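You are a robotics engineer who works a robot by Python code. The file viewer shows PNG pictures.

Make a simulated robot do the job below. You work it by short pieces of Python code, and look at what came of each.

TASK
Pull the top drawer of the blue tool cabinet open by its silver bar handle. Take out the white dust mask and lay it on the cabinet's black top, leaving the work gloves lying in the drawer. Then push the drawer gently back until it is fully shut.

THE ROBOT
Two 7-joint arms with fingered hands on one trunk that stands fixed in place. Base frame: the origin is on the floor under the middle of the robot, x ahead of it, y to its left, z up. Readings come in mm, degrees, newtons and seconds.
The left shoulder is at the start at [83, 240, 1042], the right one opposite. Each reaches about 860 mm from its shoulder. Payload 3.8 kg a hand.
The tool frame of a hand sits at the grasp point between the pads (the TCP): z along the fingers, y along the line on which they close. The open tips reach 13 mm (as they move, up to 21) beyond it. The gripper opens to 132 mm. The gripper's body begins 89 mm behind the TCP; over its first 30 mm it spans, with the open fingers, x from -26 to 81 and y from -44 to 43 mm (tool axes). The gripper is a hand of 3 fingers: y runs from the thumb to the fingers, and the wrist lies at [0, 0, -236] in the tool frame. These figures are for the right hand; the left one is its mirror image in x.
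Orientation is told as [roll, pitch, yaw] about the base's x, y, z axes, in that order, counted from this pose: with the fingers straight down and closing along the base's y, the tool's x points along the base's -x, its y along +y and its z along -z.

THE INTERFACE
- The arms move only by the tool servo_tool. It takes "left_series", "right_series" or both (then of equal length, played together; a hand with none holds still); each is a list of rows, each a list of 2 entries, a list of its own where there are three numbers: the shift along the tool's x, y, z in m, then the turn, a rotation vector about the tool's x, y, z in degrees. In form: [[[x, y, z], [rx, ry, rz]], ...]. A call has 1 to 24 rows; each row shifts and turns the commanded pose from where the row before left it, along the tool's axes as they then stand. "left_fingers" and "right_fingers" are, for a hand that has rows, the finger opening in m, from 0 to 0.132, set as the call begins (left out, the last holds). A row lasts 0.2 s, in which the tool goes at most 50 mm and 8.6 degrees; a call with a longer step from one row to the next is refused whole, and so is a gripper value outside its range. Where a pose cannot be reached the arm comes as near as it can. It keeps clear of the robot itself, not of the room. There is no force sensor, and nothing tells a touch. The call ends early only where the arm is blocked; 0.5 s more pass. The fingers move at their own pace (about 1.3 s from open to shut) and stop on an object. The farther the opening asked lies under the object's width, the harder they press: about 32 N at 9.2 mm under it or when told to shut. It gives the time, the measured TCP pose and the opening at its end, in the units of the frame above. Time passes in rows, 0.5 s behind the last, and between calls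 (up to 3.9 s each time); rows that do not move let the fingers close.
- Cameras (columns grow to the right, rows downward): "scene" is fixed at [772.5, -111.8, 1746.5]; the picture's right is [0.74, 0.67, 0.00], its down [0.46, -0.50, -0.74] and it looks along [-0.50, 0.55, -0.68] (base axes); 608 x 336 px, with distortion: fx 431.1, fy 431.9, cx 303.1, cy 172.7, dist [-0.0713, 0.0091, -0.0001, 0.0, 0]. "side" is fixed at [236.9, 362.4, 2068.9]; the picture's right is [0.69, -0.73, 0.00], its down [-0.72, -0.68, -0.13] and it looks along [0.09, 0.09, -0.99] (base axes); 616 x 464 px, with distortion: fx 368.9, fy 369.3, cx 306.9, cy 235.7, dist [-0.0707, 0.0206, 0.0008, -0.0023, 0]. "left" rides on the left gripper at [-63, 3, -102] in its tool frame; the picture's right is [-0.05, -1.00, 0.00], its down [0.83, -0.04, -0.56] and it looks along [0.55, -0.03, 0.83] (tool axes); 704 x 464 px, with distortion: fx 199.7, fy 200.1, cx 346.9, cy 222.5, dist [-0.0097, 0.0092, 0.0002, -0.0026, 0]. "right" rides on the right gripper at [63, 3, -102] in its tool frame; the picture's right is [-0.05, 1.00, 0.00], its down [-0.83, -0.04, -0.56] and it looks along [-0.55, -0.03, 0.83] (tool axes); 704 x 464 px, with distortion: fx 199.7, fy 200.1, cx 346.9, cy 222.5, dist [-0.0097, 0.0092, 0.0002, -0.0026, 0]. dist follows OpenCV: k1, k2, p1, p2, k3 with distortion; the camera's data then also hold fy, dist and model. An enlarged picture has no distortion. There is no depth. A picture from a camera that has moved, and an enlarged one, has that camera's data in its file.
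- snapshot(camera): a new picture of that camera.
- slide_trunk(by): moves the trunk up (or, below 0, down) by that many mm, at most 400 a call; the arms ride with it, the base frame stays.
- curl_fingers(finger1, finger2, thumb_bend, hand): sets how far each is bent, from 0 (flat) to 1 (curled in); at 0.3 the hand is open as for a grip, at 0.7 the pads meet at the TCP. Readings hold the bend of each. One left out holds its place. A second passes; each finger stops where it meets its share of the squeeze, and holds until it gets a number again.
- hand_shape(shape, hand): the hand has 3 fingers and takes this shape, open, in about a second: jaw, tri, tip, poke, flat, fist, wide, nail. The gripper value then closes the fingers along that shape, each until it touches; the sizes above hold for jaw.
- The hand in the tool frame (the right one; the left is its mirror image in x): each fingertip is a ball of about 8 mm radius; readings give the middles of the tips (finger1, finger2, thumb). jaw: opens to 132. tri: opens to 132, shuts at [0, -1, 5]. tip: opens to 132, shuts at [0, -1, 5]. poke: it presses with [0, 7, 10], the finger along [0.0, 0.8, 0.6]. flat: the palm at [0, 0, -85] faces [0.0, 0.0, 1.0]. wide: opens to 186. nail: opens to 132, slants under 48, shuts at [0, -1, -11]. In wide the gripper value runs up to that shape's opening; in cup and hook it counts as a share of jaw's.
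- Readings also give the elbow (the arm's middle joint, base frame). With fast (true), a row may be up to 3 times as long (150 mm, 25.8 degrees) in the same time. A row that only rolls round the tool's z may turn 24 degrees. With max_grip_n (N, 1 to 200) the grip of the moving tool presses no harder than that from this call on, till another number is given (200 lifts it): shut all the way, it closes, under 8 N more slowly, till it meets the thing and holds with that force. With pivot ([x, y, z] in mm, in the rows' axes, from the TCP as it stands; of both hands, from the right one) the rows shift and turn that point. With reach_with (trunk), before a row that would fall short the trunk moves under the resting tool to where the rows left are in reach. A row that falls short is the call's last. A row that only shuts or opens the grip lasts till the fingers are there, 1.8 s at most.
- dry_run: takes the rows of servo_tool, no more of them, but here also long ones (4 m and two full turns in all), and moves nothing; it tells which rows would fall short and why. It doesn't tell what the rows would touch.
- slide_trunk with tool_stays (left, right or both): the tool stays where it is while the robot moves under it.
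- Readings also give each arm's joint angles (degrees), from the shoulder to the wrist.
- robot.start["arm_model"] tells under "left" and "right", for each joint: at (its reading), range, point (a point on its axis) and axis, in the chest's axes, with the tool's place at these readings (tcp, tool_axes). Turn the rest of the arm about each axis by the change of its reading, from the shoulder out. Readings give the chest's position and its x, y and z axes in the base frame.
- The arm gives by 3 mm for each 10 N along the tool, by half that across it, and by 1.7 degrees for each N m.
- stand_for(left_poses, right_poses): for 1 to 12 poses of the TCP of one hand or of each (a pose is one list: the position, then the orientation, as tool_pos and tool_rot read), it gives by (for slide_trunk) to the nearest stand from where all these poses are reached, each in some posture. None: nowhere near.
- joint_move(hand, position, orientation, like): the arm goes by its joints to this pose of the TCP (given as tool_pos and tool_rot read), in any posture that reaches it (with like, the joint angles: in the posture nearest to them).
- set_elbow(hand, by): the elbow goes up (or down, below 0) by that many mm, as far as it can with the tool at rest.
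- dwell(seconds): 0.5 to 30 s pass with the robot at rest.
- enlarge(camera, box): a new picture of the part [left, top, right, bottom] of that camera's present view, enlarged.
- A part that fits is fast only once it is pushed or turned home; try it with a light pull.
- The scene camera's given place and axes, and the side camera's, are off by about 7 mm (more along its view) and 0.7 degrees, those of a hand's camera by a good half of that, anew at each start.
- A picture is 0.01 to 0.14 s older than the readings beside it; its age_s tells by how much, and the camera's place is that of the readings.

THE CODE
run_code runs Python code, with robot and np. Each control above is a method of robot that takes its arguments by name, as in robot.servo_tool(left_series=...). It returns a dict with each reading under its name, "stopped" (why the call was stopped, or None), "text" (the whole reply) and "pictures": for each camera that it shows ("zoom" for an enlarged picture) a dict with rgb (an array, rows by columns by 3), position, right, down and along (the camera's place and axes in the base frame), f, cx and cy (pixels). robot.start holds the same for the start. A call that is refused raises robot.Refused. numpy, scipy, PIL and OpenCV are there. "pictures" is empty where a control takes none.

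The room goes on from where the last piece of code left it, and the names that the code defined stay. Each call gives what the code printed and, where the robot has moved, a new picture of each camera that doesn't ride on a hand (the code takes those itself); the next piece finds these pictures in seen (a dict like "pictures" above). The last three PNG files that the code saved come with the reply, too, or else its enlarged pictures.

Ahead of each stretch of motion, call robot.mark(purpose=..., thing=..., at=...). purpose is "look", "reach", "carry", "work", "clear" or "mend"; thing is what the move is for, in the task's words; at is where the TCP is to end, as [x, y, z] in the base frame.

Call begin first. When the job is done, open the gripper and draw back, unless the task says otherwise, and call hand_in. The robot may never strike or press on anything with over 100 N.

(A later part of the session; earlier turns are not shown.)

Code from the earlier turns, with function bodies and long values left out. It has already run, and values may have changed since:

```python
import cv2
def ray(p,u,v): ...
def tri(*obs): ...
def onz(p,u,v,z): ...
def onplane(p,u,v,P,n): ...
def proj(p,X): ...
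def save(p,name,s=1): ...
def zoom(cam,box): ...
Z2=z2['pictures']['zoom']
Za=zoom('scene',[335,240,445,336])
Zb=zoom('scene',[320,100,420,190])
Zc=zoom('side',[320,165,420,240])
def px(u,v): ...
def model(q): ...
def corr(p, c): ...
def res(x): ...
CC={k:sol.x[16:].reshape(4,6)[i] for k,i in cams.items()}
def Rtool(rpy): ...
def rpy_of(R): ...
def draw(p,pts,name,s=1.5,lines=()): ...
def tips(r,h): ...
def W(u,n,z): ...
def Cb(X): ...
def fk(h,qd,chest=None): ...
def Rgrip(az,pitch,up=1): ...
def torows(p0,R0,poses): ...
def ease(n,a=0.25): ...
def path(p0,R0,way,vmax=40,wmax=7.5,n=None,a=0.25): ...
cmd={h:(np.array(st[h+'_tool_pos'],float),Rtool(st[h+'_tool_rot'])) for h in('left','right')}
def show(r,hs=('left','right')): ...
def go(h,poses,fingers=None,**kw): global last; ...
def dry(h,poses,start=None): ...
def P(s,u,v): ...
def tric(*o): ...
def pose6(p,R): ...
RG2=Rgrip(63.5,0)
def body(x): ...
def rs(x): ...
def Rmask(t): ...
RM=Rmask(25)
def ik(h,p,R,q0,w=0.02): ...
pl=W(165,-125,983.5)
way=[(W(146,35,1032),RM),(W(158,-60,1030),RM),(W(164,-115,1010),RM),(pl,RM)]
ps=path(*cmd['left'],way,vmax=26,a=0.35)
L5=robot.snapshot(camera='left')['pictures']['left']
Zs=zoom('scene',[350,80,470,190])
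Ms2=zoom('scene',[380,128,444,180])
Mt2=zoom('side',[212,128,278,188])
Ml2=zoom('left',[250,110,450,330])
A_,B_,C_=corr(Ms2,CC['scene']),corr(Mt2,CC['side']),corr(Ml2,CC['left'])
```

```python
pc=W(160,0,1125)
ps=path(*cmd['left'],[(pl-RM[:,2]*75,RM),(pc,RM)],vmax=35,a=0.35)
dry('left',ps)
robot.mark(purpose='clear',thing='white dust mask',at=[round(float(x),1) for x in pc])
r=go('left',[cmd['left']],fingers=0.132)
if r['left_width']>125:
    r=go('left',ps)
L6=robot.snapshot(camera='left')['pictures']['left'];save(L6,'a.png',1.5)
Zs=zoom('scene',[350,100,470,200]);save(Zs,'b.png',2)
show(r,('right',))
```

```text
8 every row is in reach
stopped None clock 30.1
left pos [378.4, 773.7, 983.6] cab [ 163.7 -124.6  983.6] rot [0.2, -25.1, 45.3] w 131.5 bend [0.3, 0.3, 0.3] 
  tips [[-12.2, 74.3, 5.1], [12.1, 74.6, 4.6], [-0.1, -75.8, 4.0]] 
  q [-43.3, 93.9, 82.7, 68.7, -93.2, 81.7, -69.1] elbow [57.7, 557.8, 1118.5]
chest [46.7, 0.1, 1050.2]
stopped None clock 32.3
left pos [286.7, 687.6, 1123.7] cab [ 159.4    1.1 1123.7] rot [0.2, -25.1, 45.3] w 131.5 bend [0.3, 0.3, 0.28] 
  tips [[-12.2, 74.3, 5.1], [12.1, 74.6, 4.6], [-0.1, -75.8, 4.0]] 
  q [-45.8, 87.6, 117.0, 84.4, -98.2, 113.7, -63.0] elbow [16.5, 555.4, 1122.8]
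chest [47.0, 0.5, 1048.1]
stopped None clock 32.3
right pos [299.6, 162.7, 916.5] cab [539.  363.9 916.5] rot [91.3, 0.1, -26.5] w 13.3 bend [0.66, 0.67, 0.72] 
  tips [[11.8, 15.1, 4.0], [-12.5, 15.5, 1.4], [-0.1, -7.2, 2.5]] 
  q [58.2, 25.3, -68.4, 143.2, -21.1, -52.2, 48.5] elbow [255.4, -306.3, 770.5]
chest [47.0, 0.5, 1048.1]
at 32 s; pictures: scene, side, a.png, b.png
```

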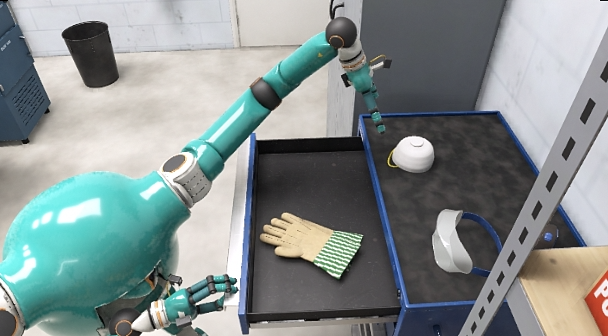

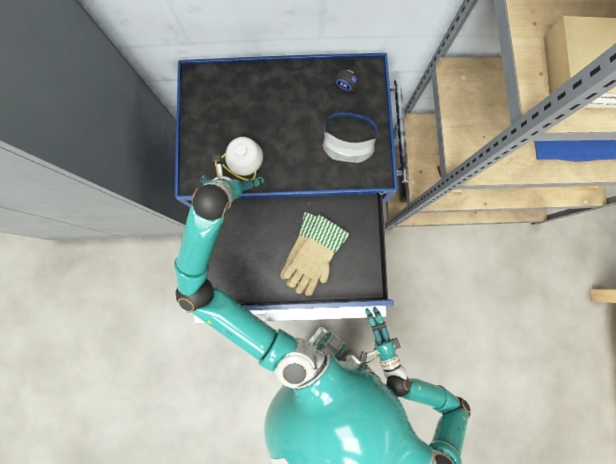

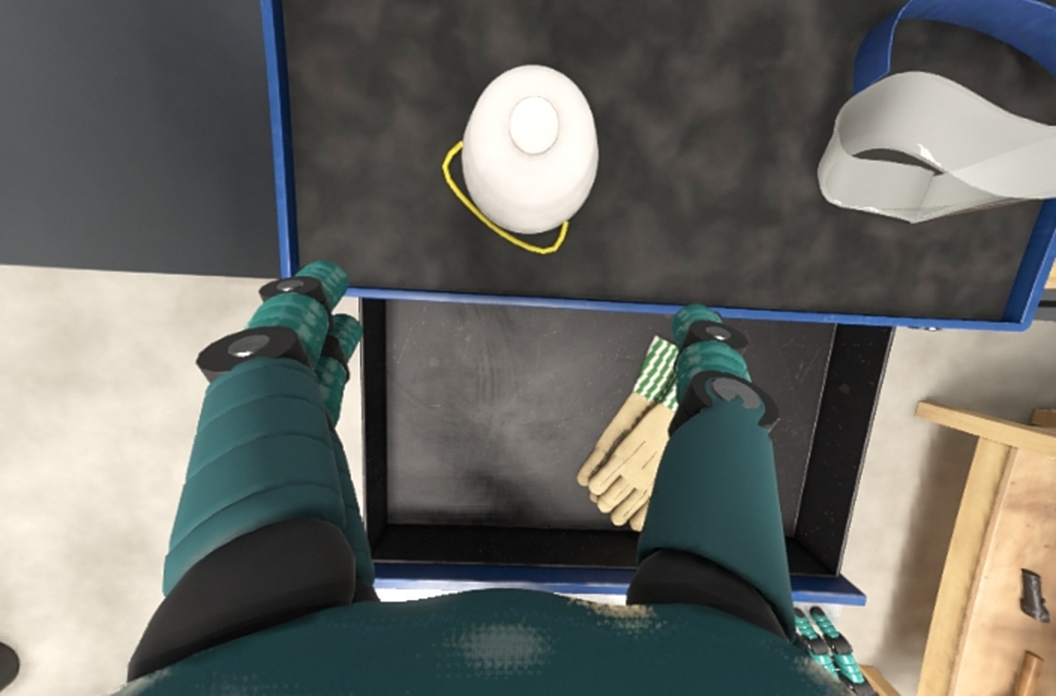

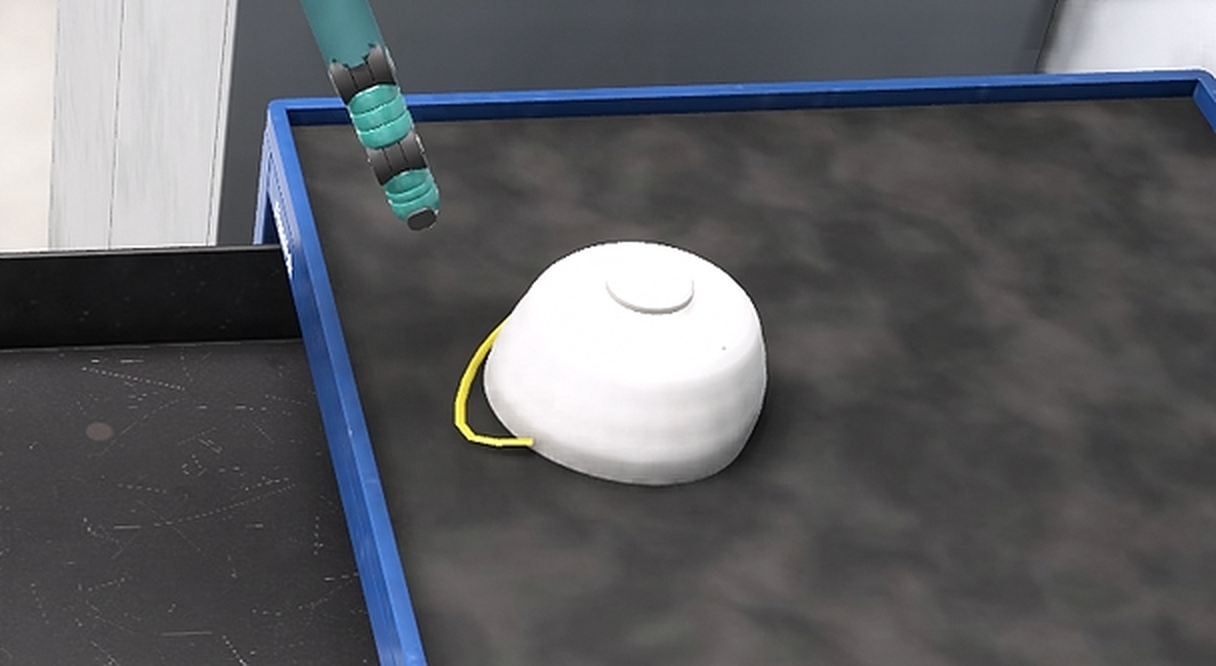

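```python
steps=np.array([5,12,18]+[21]*12+[18,14,10,8,6,5,4,3,2.]);n_end=12.0
ns=367-np.cumsum(steps)*(367-n_end)/steps.sum()
ps=[(W(540,n,916.5),RG2) for n in ns]
txt=robot.dry_run(right_series=torows(*cmd['right'],ps))['text'].split('\n')[0];print(txt)
if 'every row' in txt:
    robot.mark(purpose='work',thing='top drawer, pushed gently shut',at=[round(float(x),1) for x in ps[-1][0]])
    r=go('right',ps)
    print([Cb(t) for t in tips(r,'right')])
    Za2=zoom('scene',[335,240,445,336]);Zb2=zoom('scene',[320,100,420,190]);Zc2=zoom('side',[320,165,420,240])
    save(Za2,'a.png',1.5);save(Zb2,'b.png',1.5);save(Zc2,'c.png',1.5)
```

```text
every row is in reach
stopped None clock 37.3
right pos [544.5, 408.3, 917.9] cab [539.2  17.1 917.9] rot [91.3, 0.2, -26.2] w 14.0 bend [0.67, 0.67, 0.73] 
  tips [[11.8, 15.1, 4.0], [-11.7, 16.1, 0.5], [-0.3, -6.7, 1.9]] 
  q [92.4, -7.3, -51.7, 57.2, -9.3, -10.8, 53.7] elbow [330.8, -81.3, 891.1]
chest [46.2, -0.6, 1047.5]
[array([526.9,  17.4, 933.1]), array([550.3,  13.2, 934. ]), array([538.8,  15. , 911.2])]
at 37 s; pictures: scene, side, a.png, b.png, c.png
```

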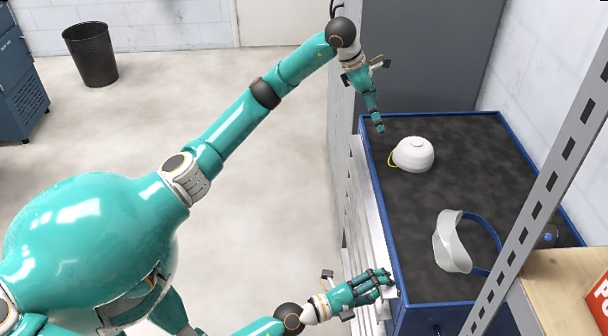

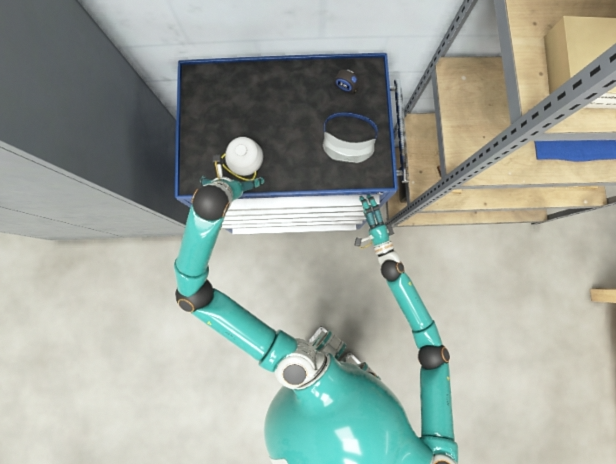

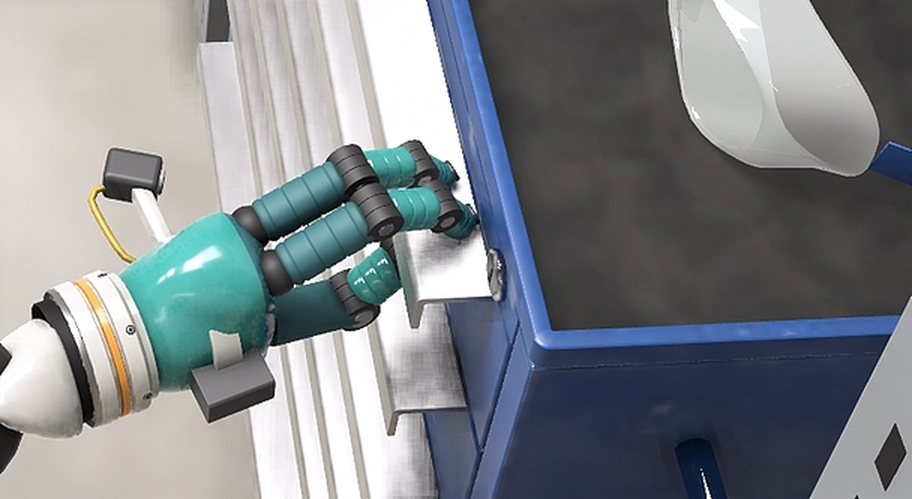

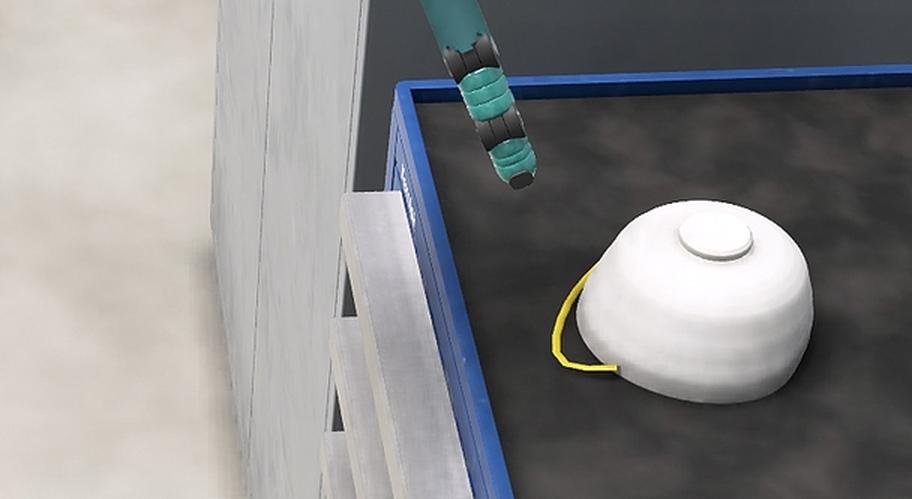

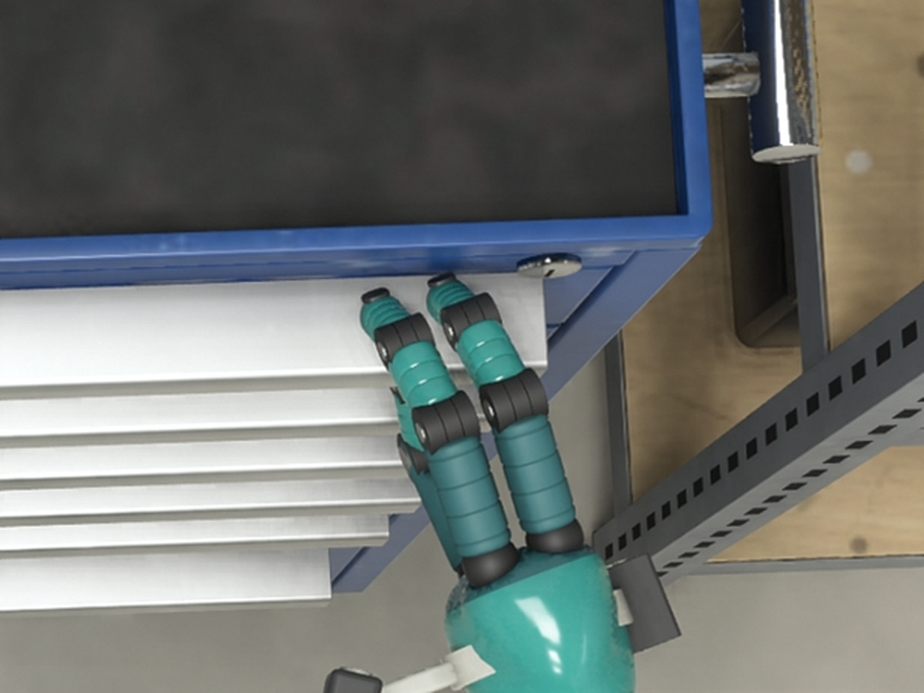

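```python
pe=W(540,20,916.5)-RG2[:,2]*150
robot.mark(purpose='clear',thing='silver bar handle of the top drawer',at=[round(float(x),1) for x in pe])
r=go('right',[(W(540,n,916.5),RG2) for n in(16,18.5,20)],fingers=0.088)
if r['right_width']>70:
    r=go('right',path(*cmd['right'],[(pe,RG2)],vmax=32,a=0.35))
Za3=zoom('scene',[335,240,445,336]);Zb3=zoom('scene',[320,100,420,190]);Zc3=zoom('side',[320,165,420,240])
save(Za3,'a.png',1.5);save(Zb3,'b.png',1.5);save(Zc3,'c.png',1.5)
def shift(a,b,box):
    g=lambda p:cv2.cvtColor(p['rgb'],cv2.COLOR_RGB2GRAY).astype(np.float32)[box[1]:box[3],box[0]:box[2]]
    M=np.eye(2,3,dtype=np.float32);cv2.findTransformECC(g(a),g(b),M,cv2.MOTION_TRANSLATION);return np.round(M[:,2].astype(float),2).tolist()
print('handle shift px',shift(Za,Za3,(262,175,320,228)),shift(Zb,Zb3,(215,115,275,170)),shift(Zc,Zc3,(320,200,385,262)))
```

```text
stopped None clock 38.4
right pos [542.0, 407.1, 917.1] cab [538.3  19.7 917.1] rot [90.3, -0.1, -26.6] w 59.3 bend [0.52, 0.52, 0.52] 
  tips [[12.7, 38.4, 4.7], [-12.1, 38.3, 5.1], [-0.2, -38.2, 3.6]] 
  q [92.7, -5.8, -53.4, 59.9, -7.6, -13.4, 53.8] elbow [336.3, -84.4, 893.3]
chest [45.7, -1.1, 1046.3]
handle shift px [2.19, 0.56] [0.02, -0.03] [2.09, -0.27]
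at 39 s; pictures: scene, side, a.png, b.png, c.png
```

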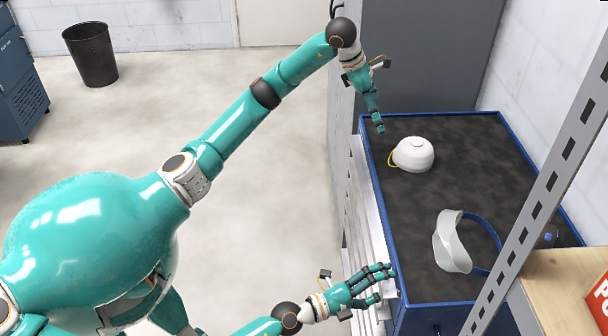

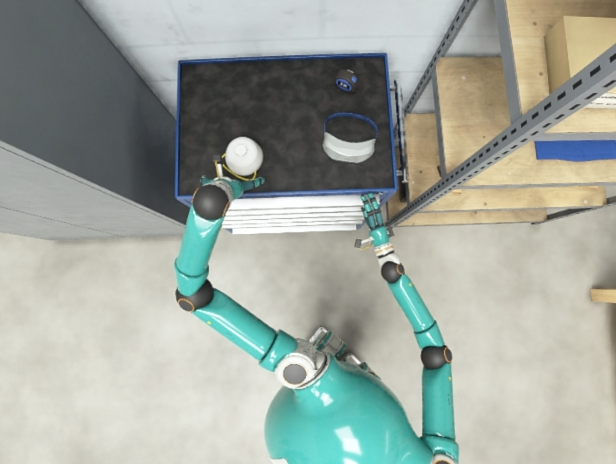

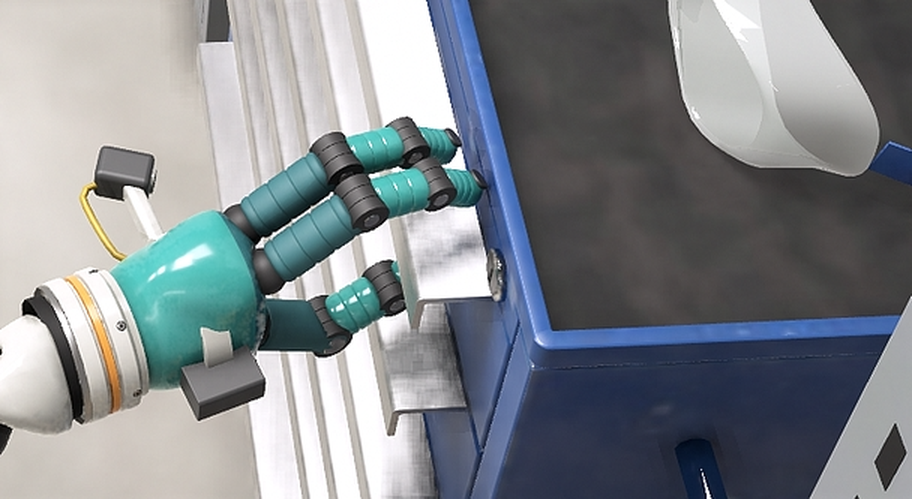

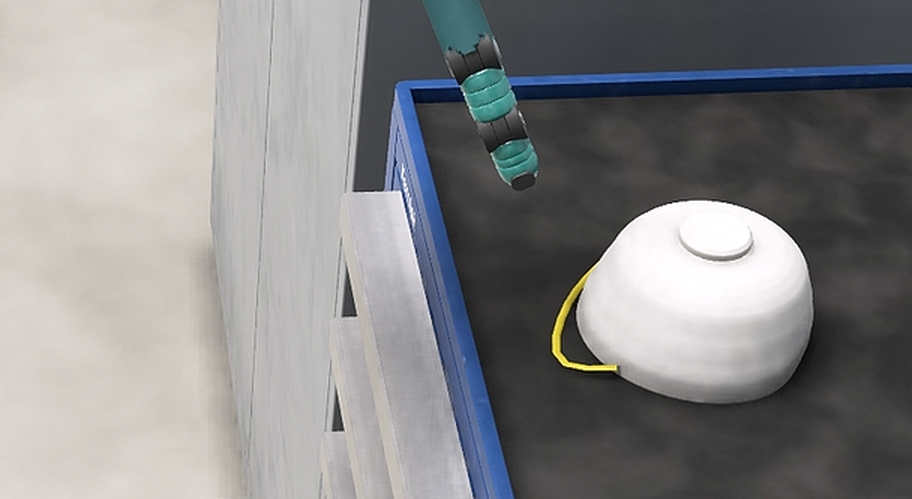

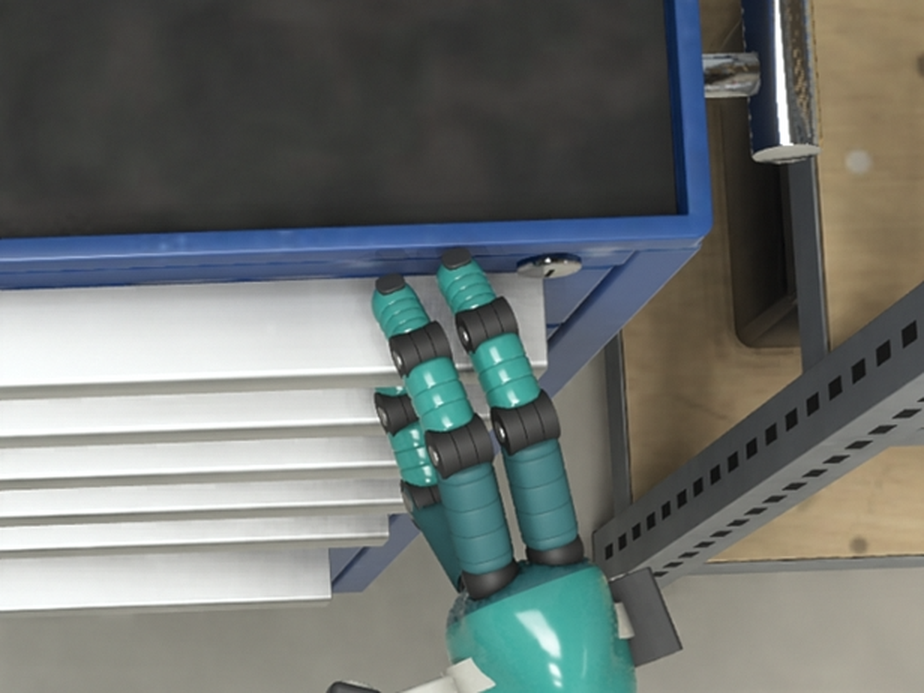

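```python
robot.mark(purpose='clear',thing='silver bar handle of the top drawer',at=[round(float(x),1) for x in pe])
r=go('right',path(*cmd['right'],[(pe,RG2)],vmax=32,a=0.35))
Za3=zoom('scene',[335,240,445,336]);Zb3=zoom('scene',[320,100,420,190]);Zc3=zoom('side',[320,165,420,240]);Z23=zoom('side',[160,40,420,250])
save(Za3,'a.png',1.5);save(Zc3,'b.png',1.5);save(Z23,'c.png',1.5)
print('handle shift px',shift(Za,Za3,(262,175,320,228)),shift(Zb,Zb3,(215,115,275,170)),shift(Zc,Zc3,(320,200,385,262)))
print('goggles, tape shift px',shift(Z2,Z23,(370,155,505,280)),shift(Z2,Z23,(395,60,470,130)))
```

```text
stopped None clock 40.3
right pos [476.9, 270.8, 917.4] cab [588.3 162.2 917.4] rot [90.1, 0.0, -26.6] w 89.8 bend [0.43, 0.43, 0.43] 
  tips [[12.1, 51.8, 6.6], [-11.4, 52.1, 4.5], [-0.4, -52.6, 3.6]] 
  q [78.8, 17.4, -58.2, 104.3, -5.0, -31.1, 53.1] elbow [344.0, -229.4, 840.3]
chest [45.9, -0.9, 1046.5]
handle shift px [0.24, -0.15] [0.02, -0.04] [0.0, -0.01]
goggles, tape shift px [0.0, 0.02] [0.03, 0.05]
at 40 s; pictures: scene, side, a.png, b.png, c.png
```

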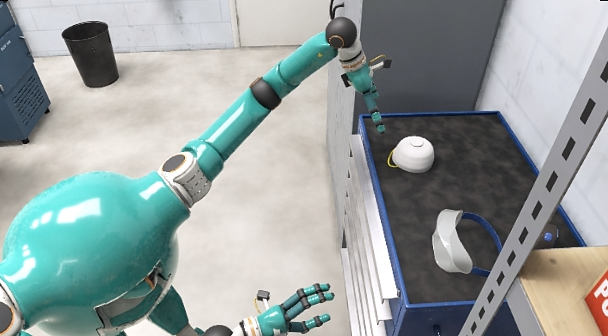

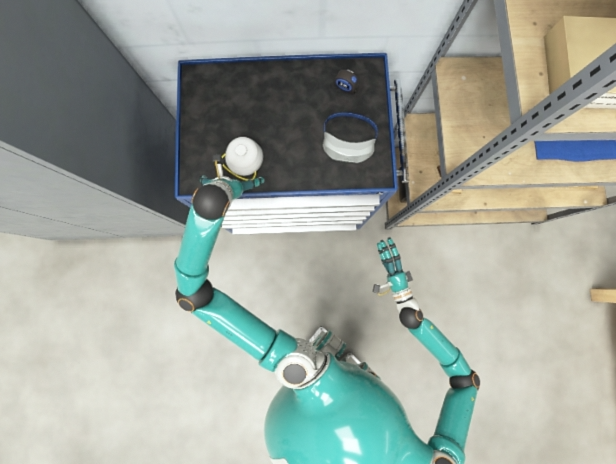

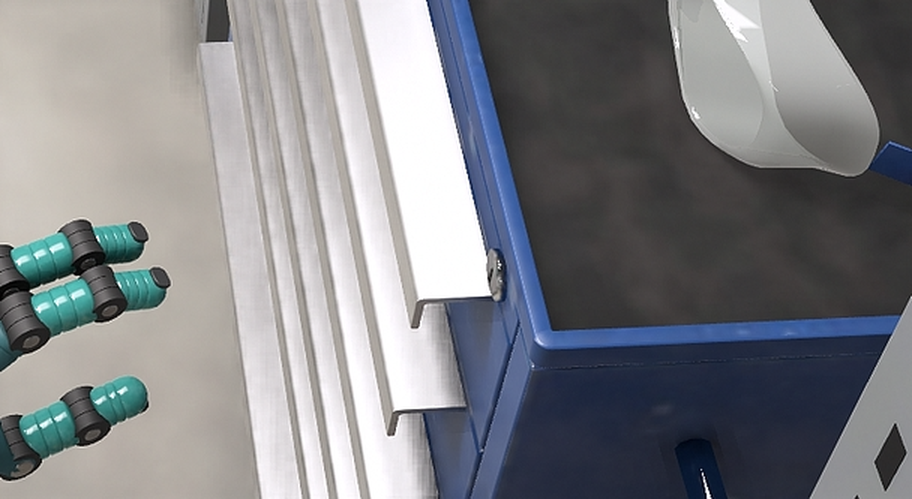

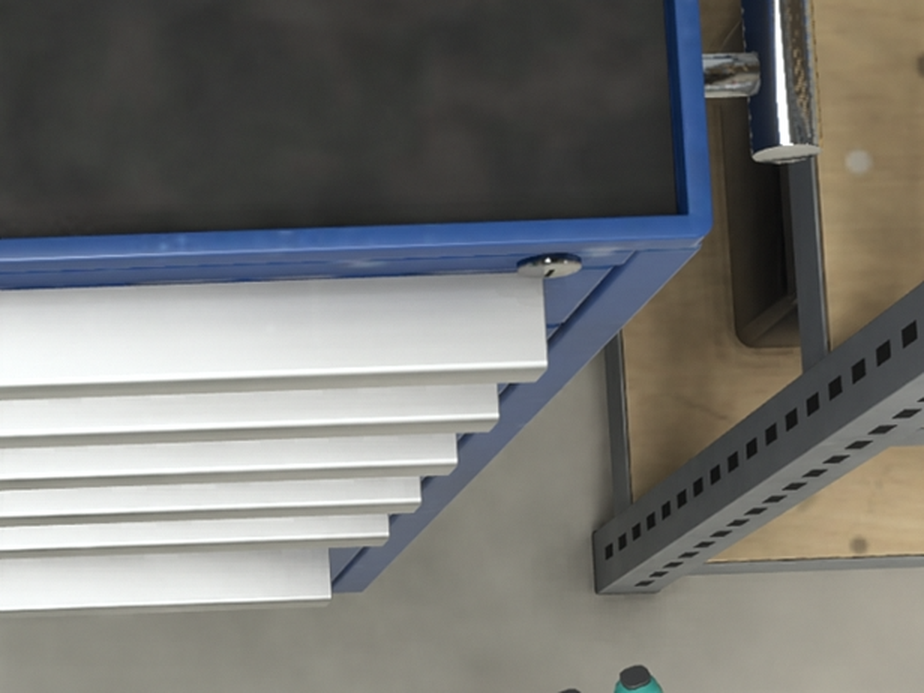

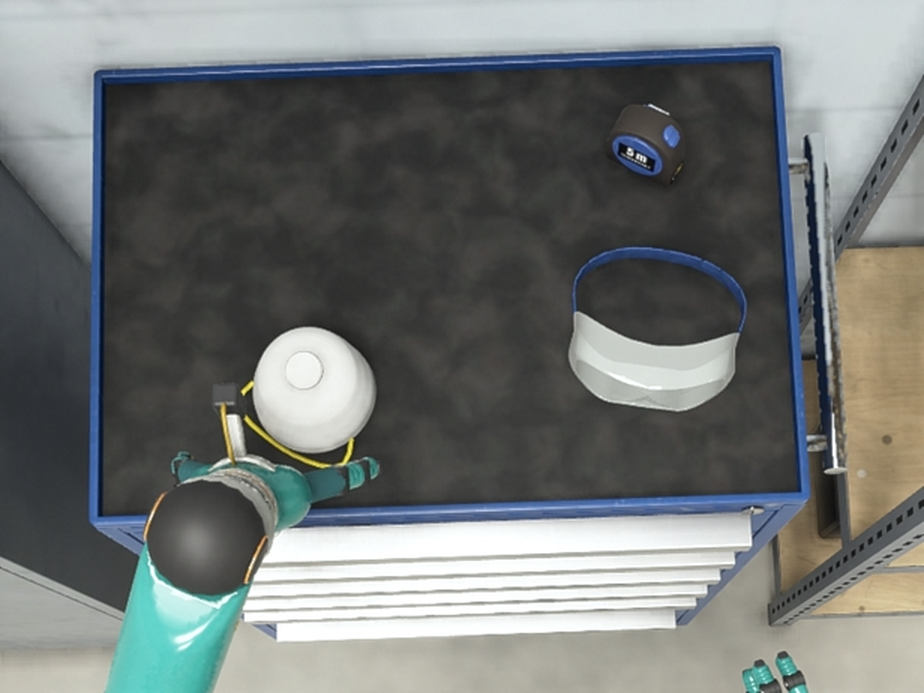

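Request:
hand_in()

```text
Handed in.
```

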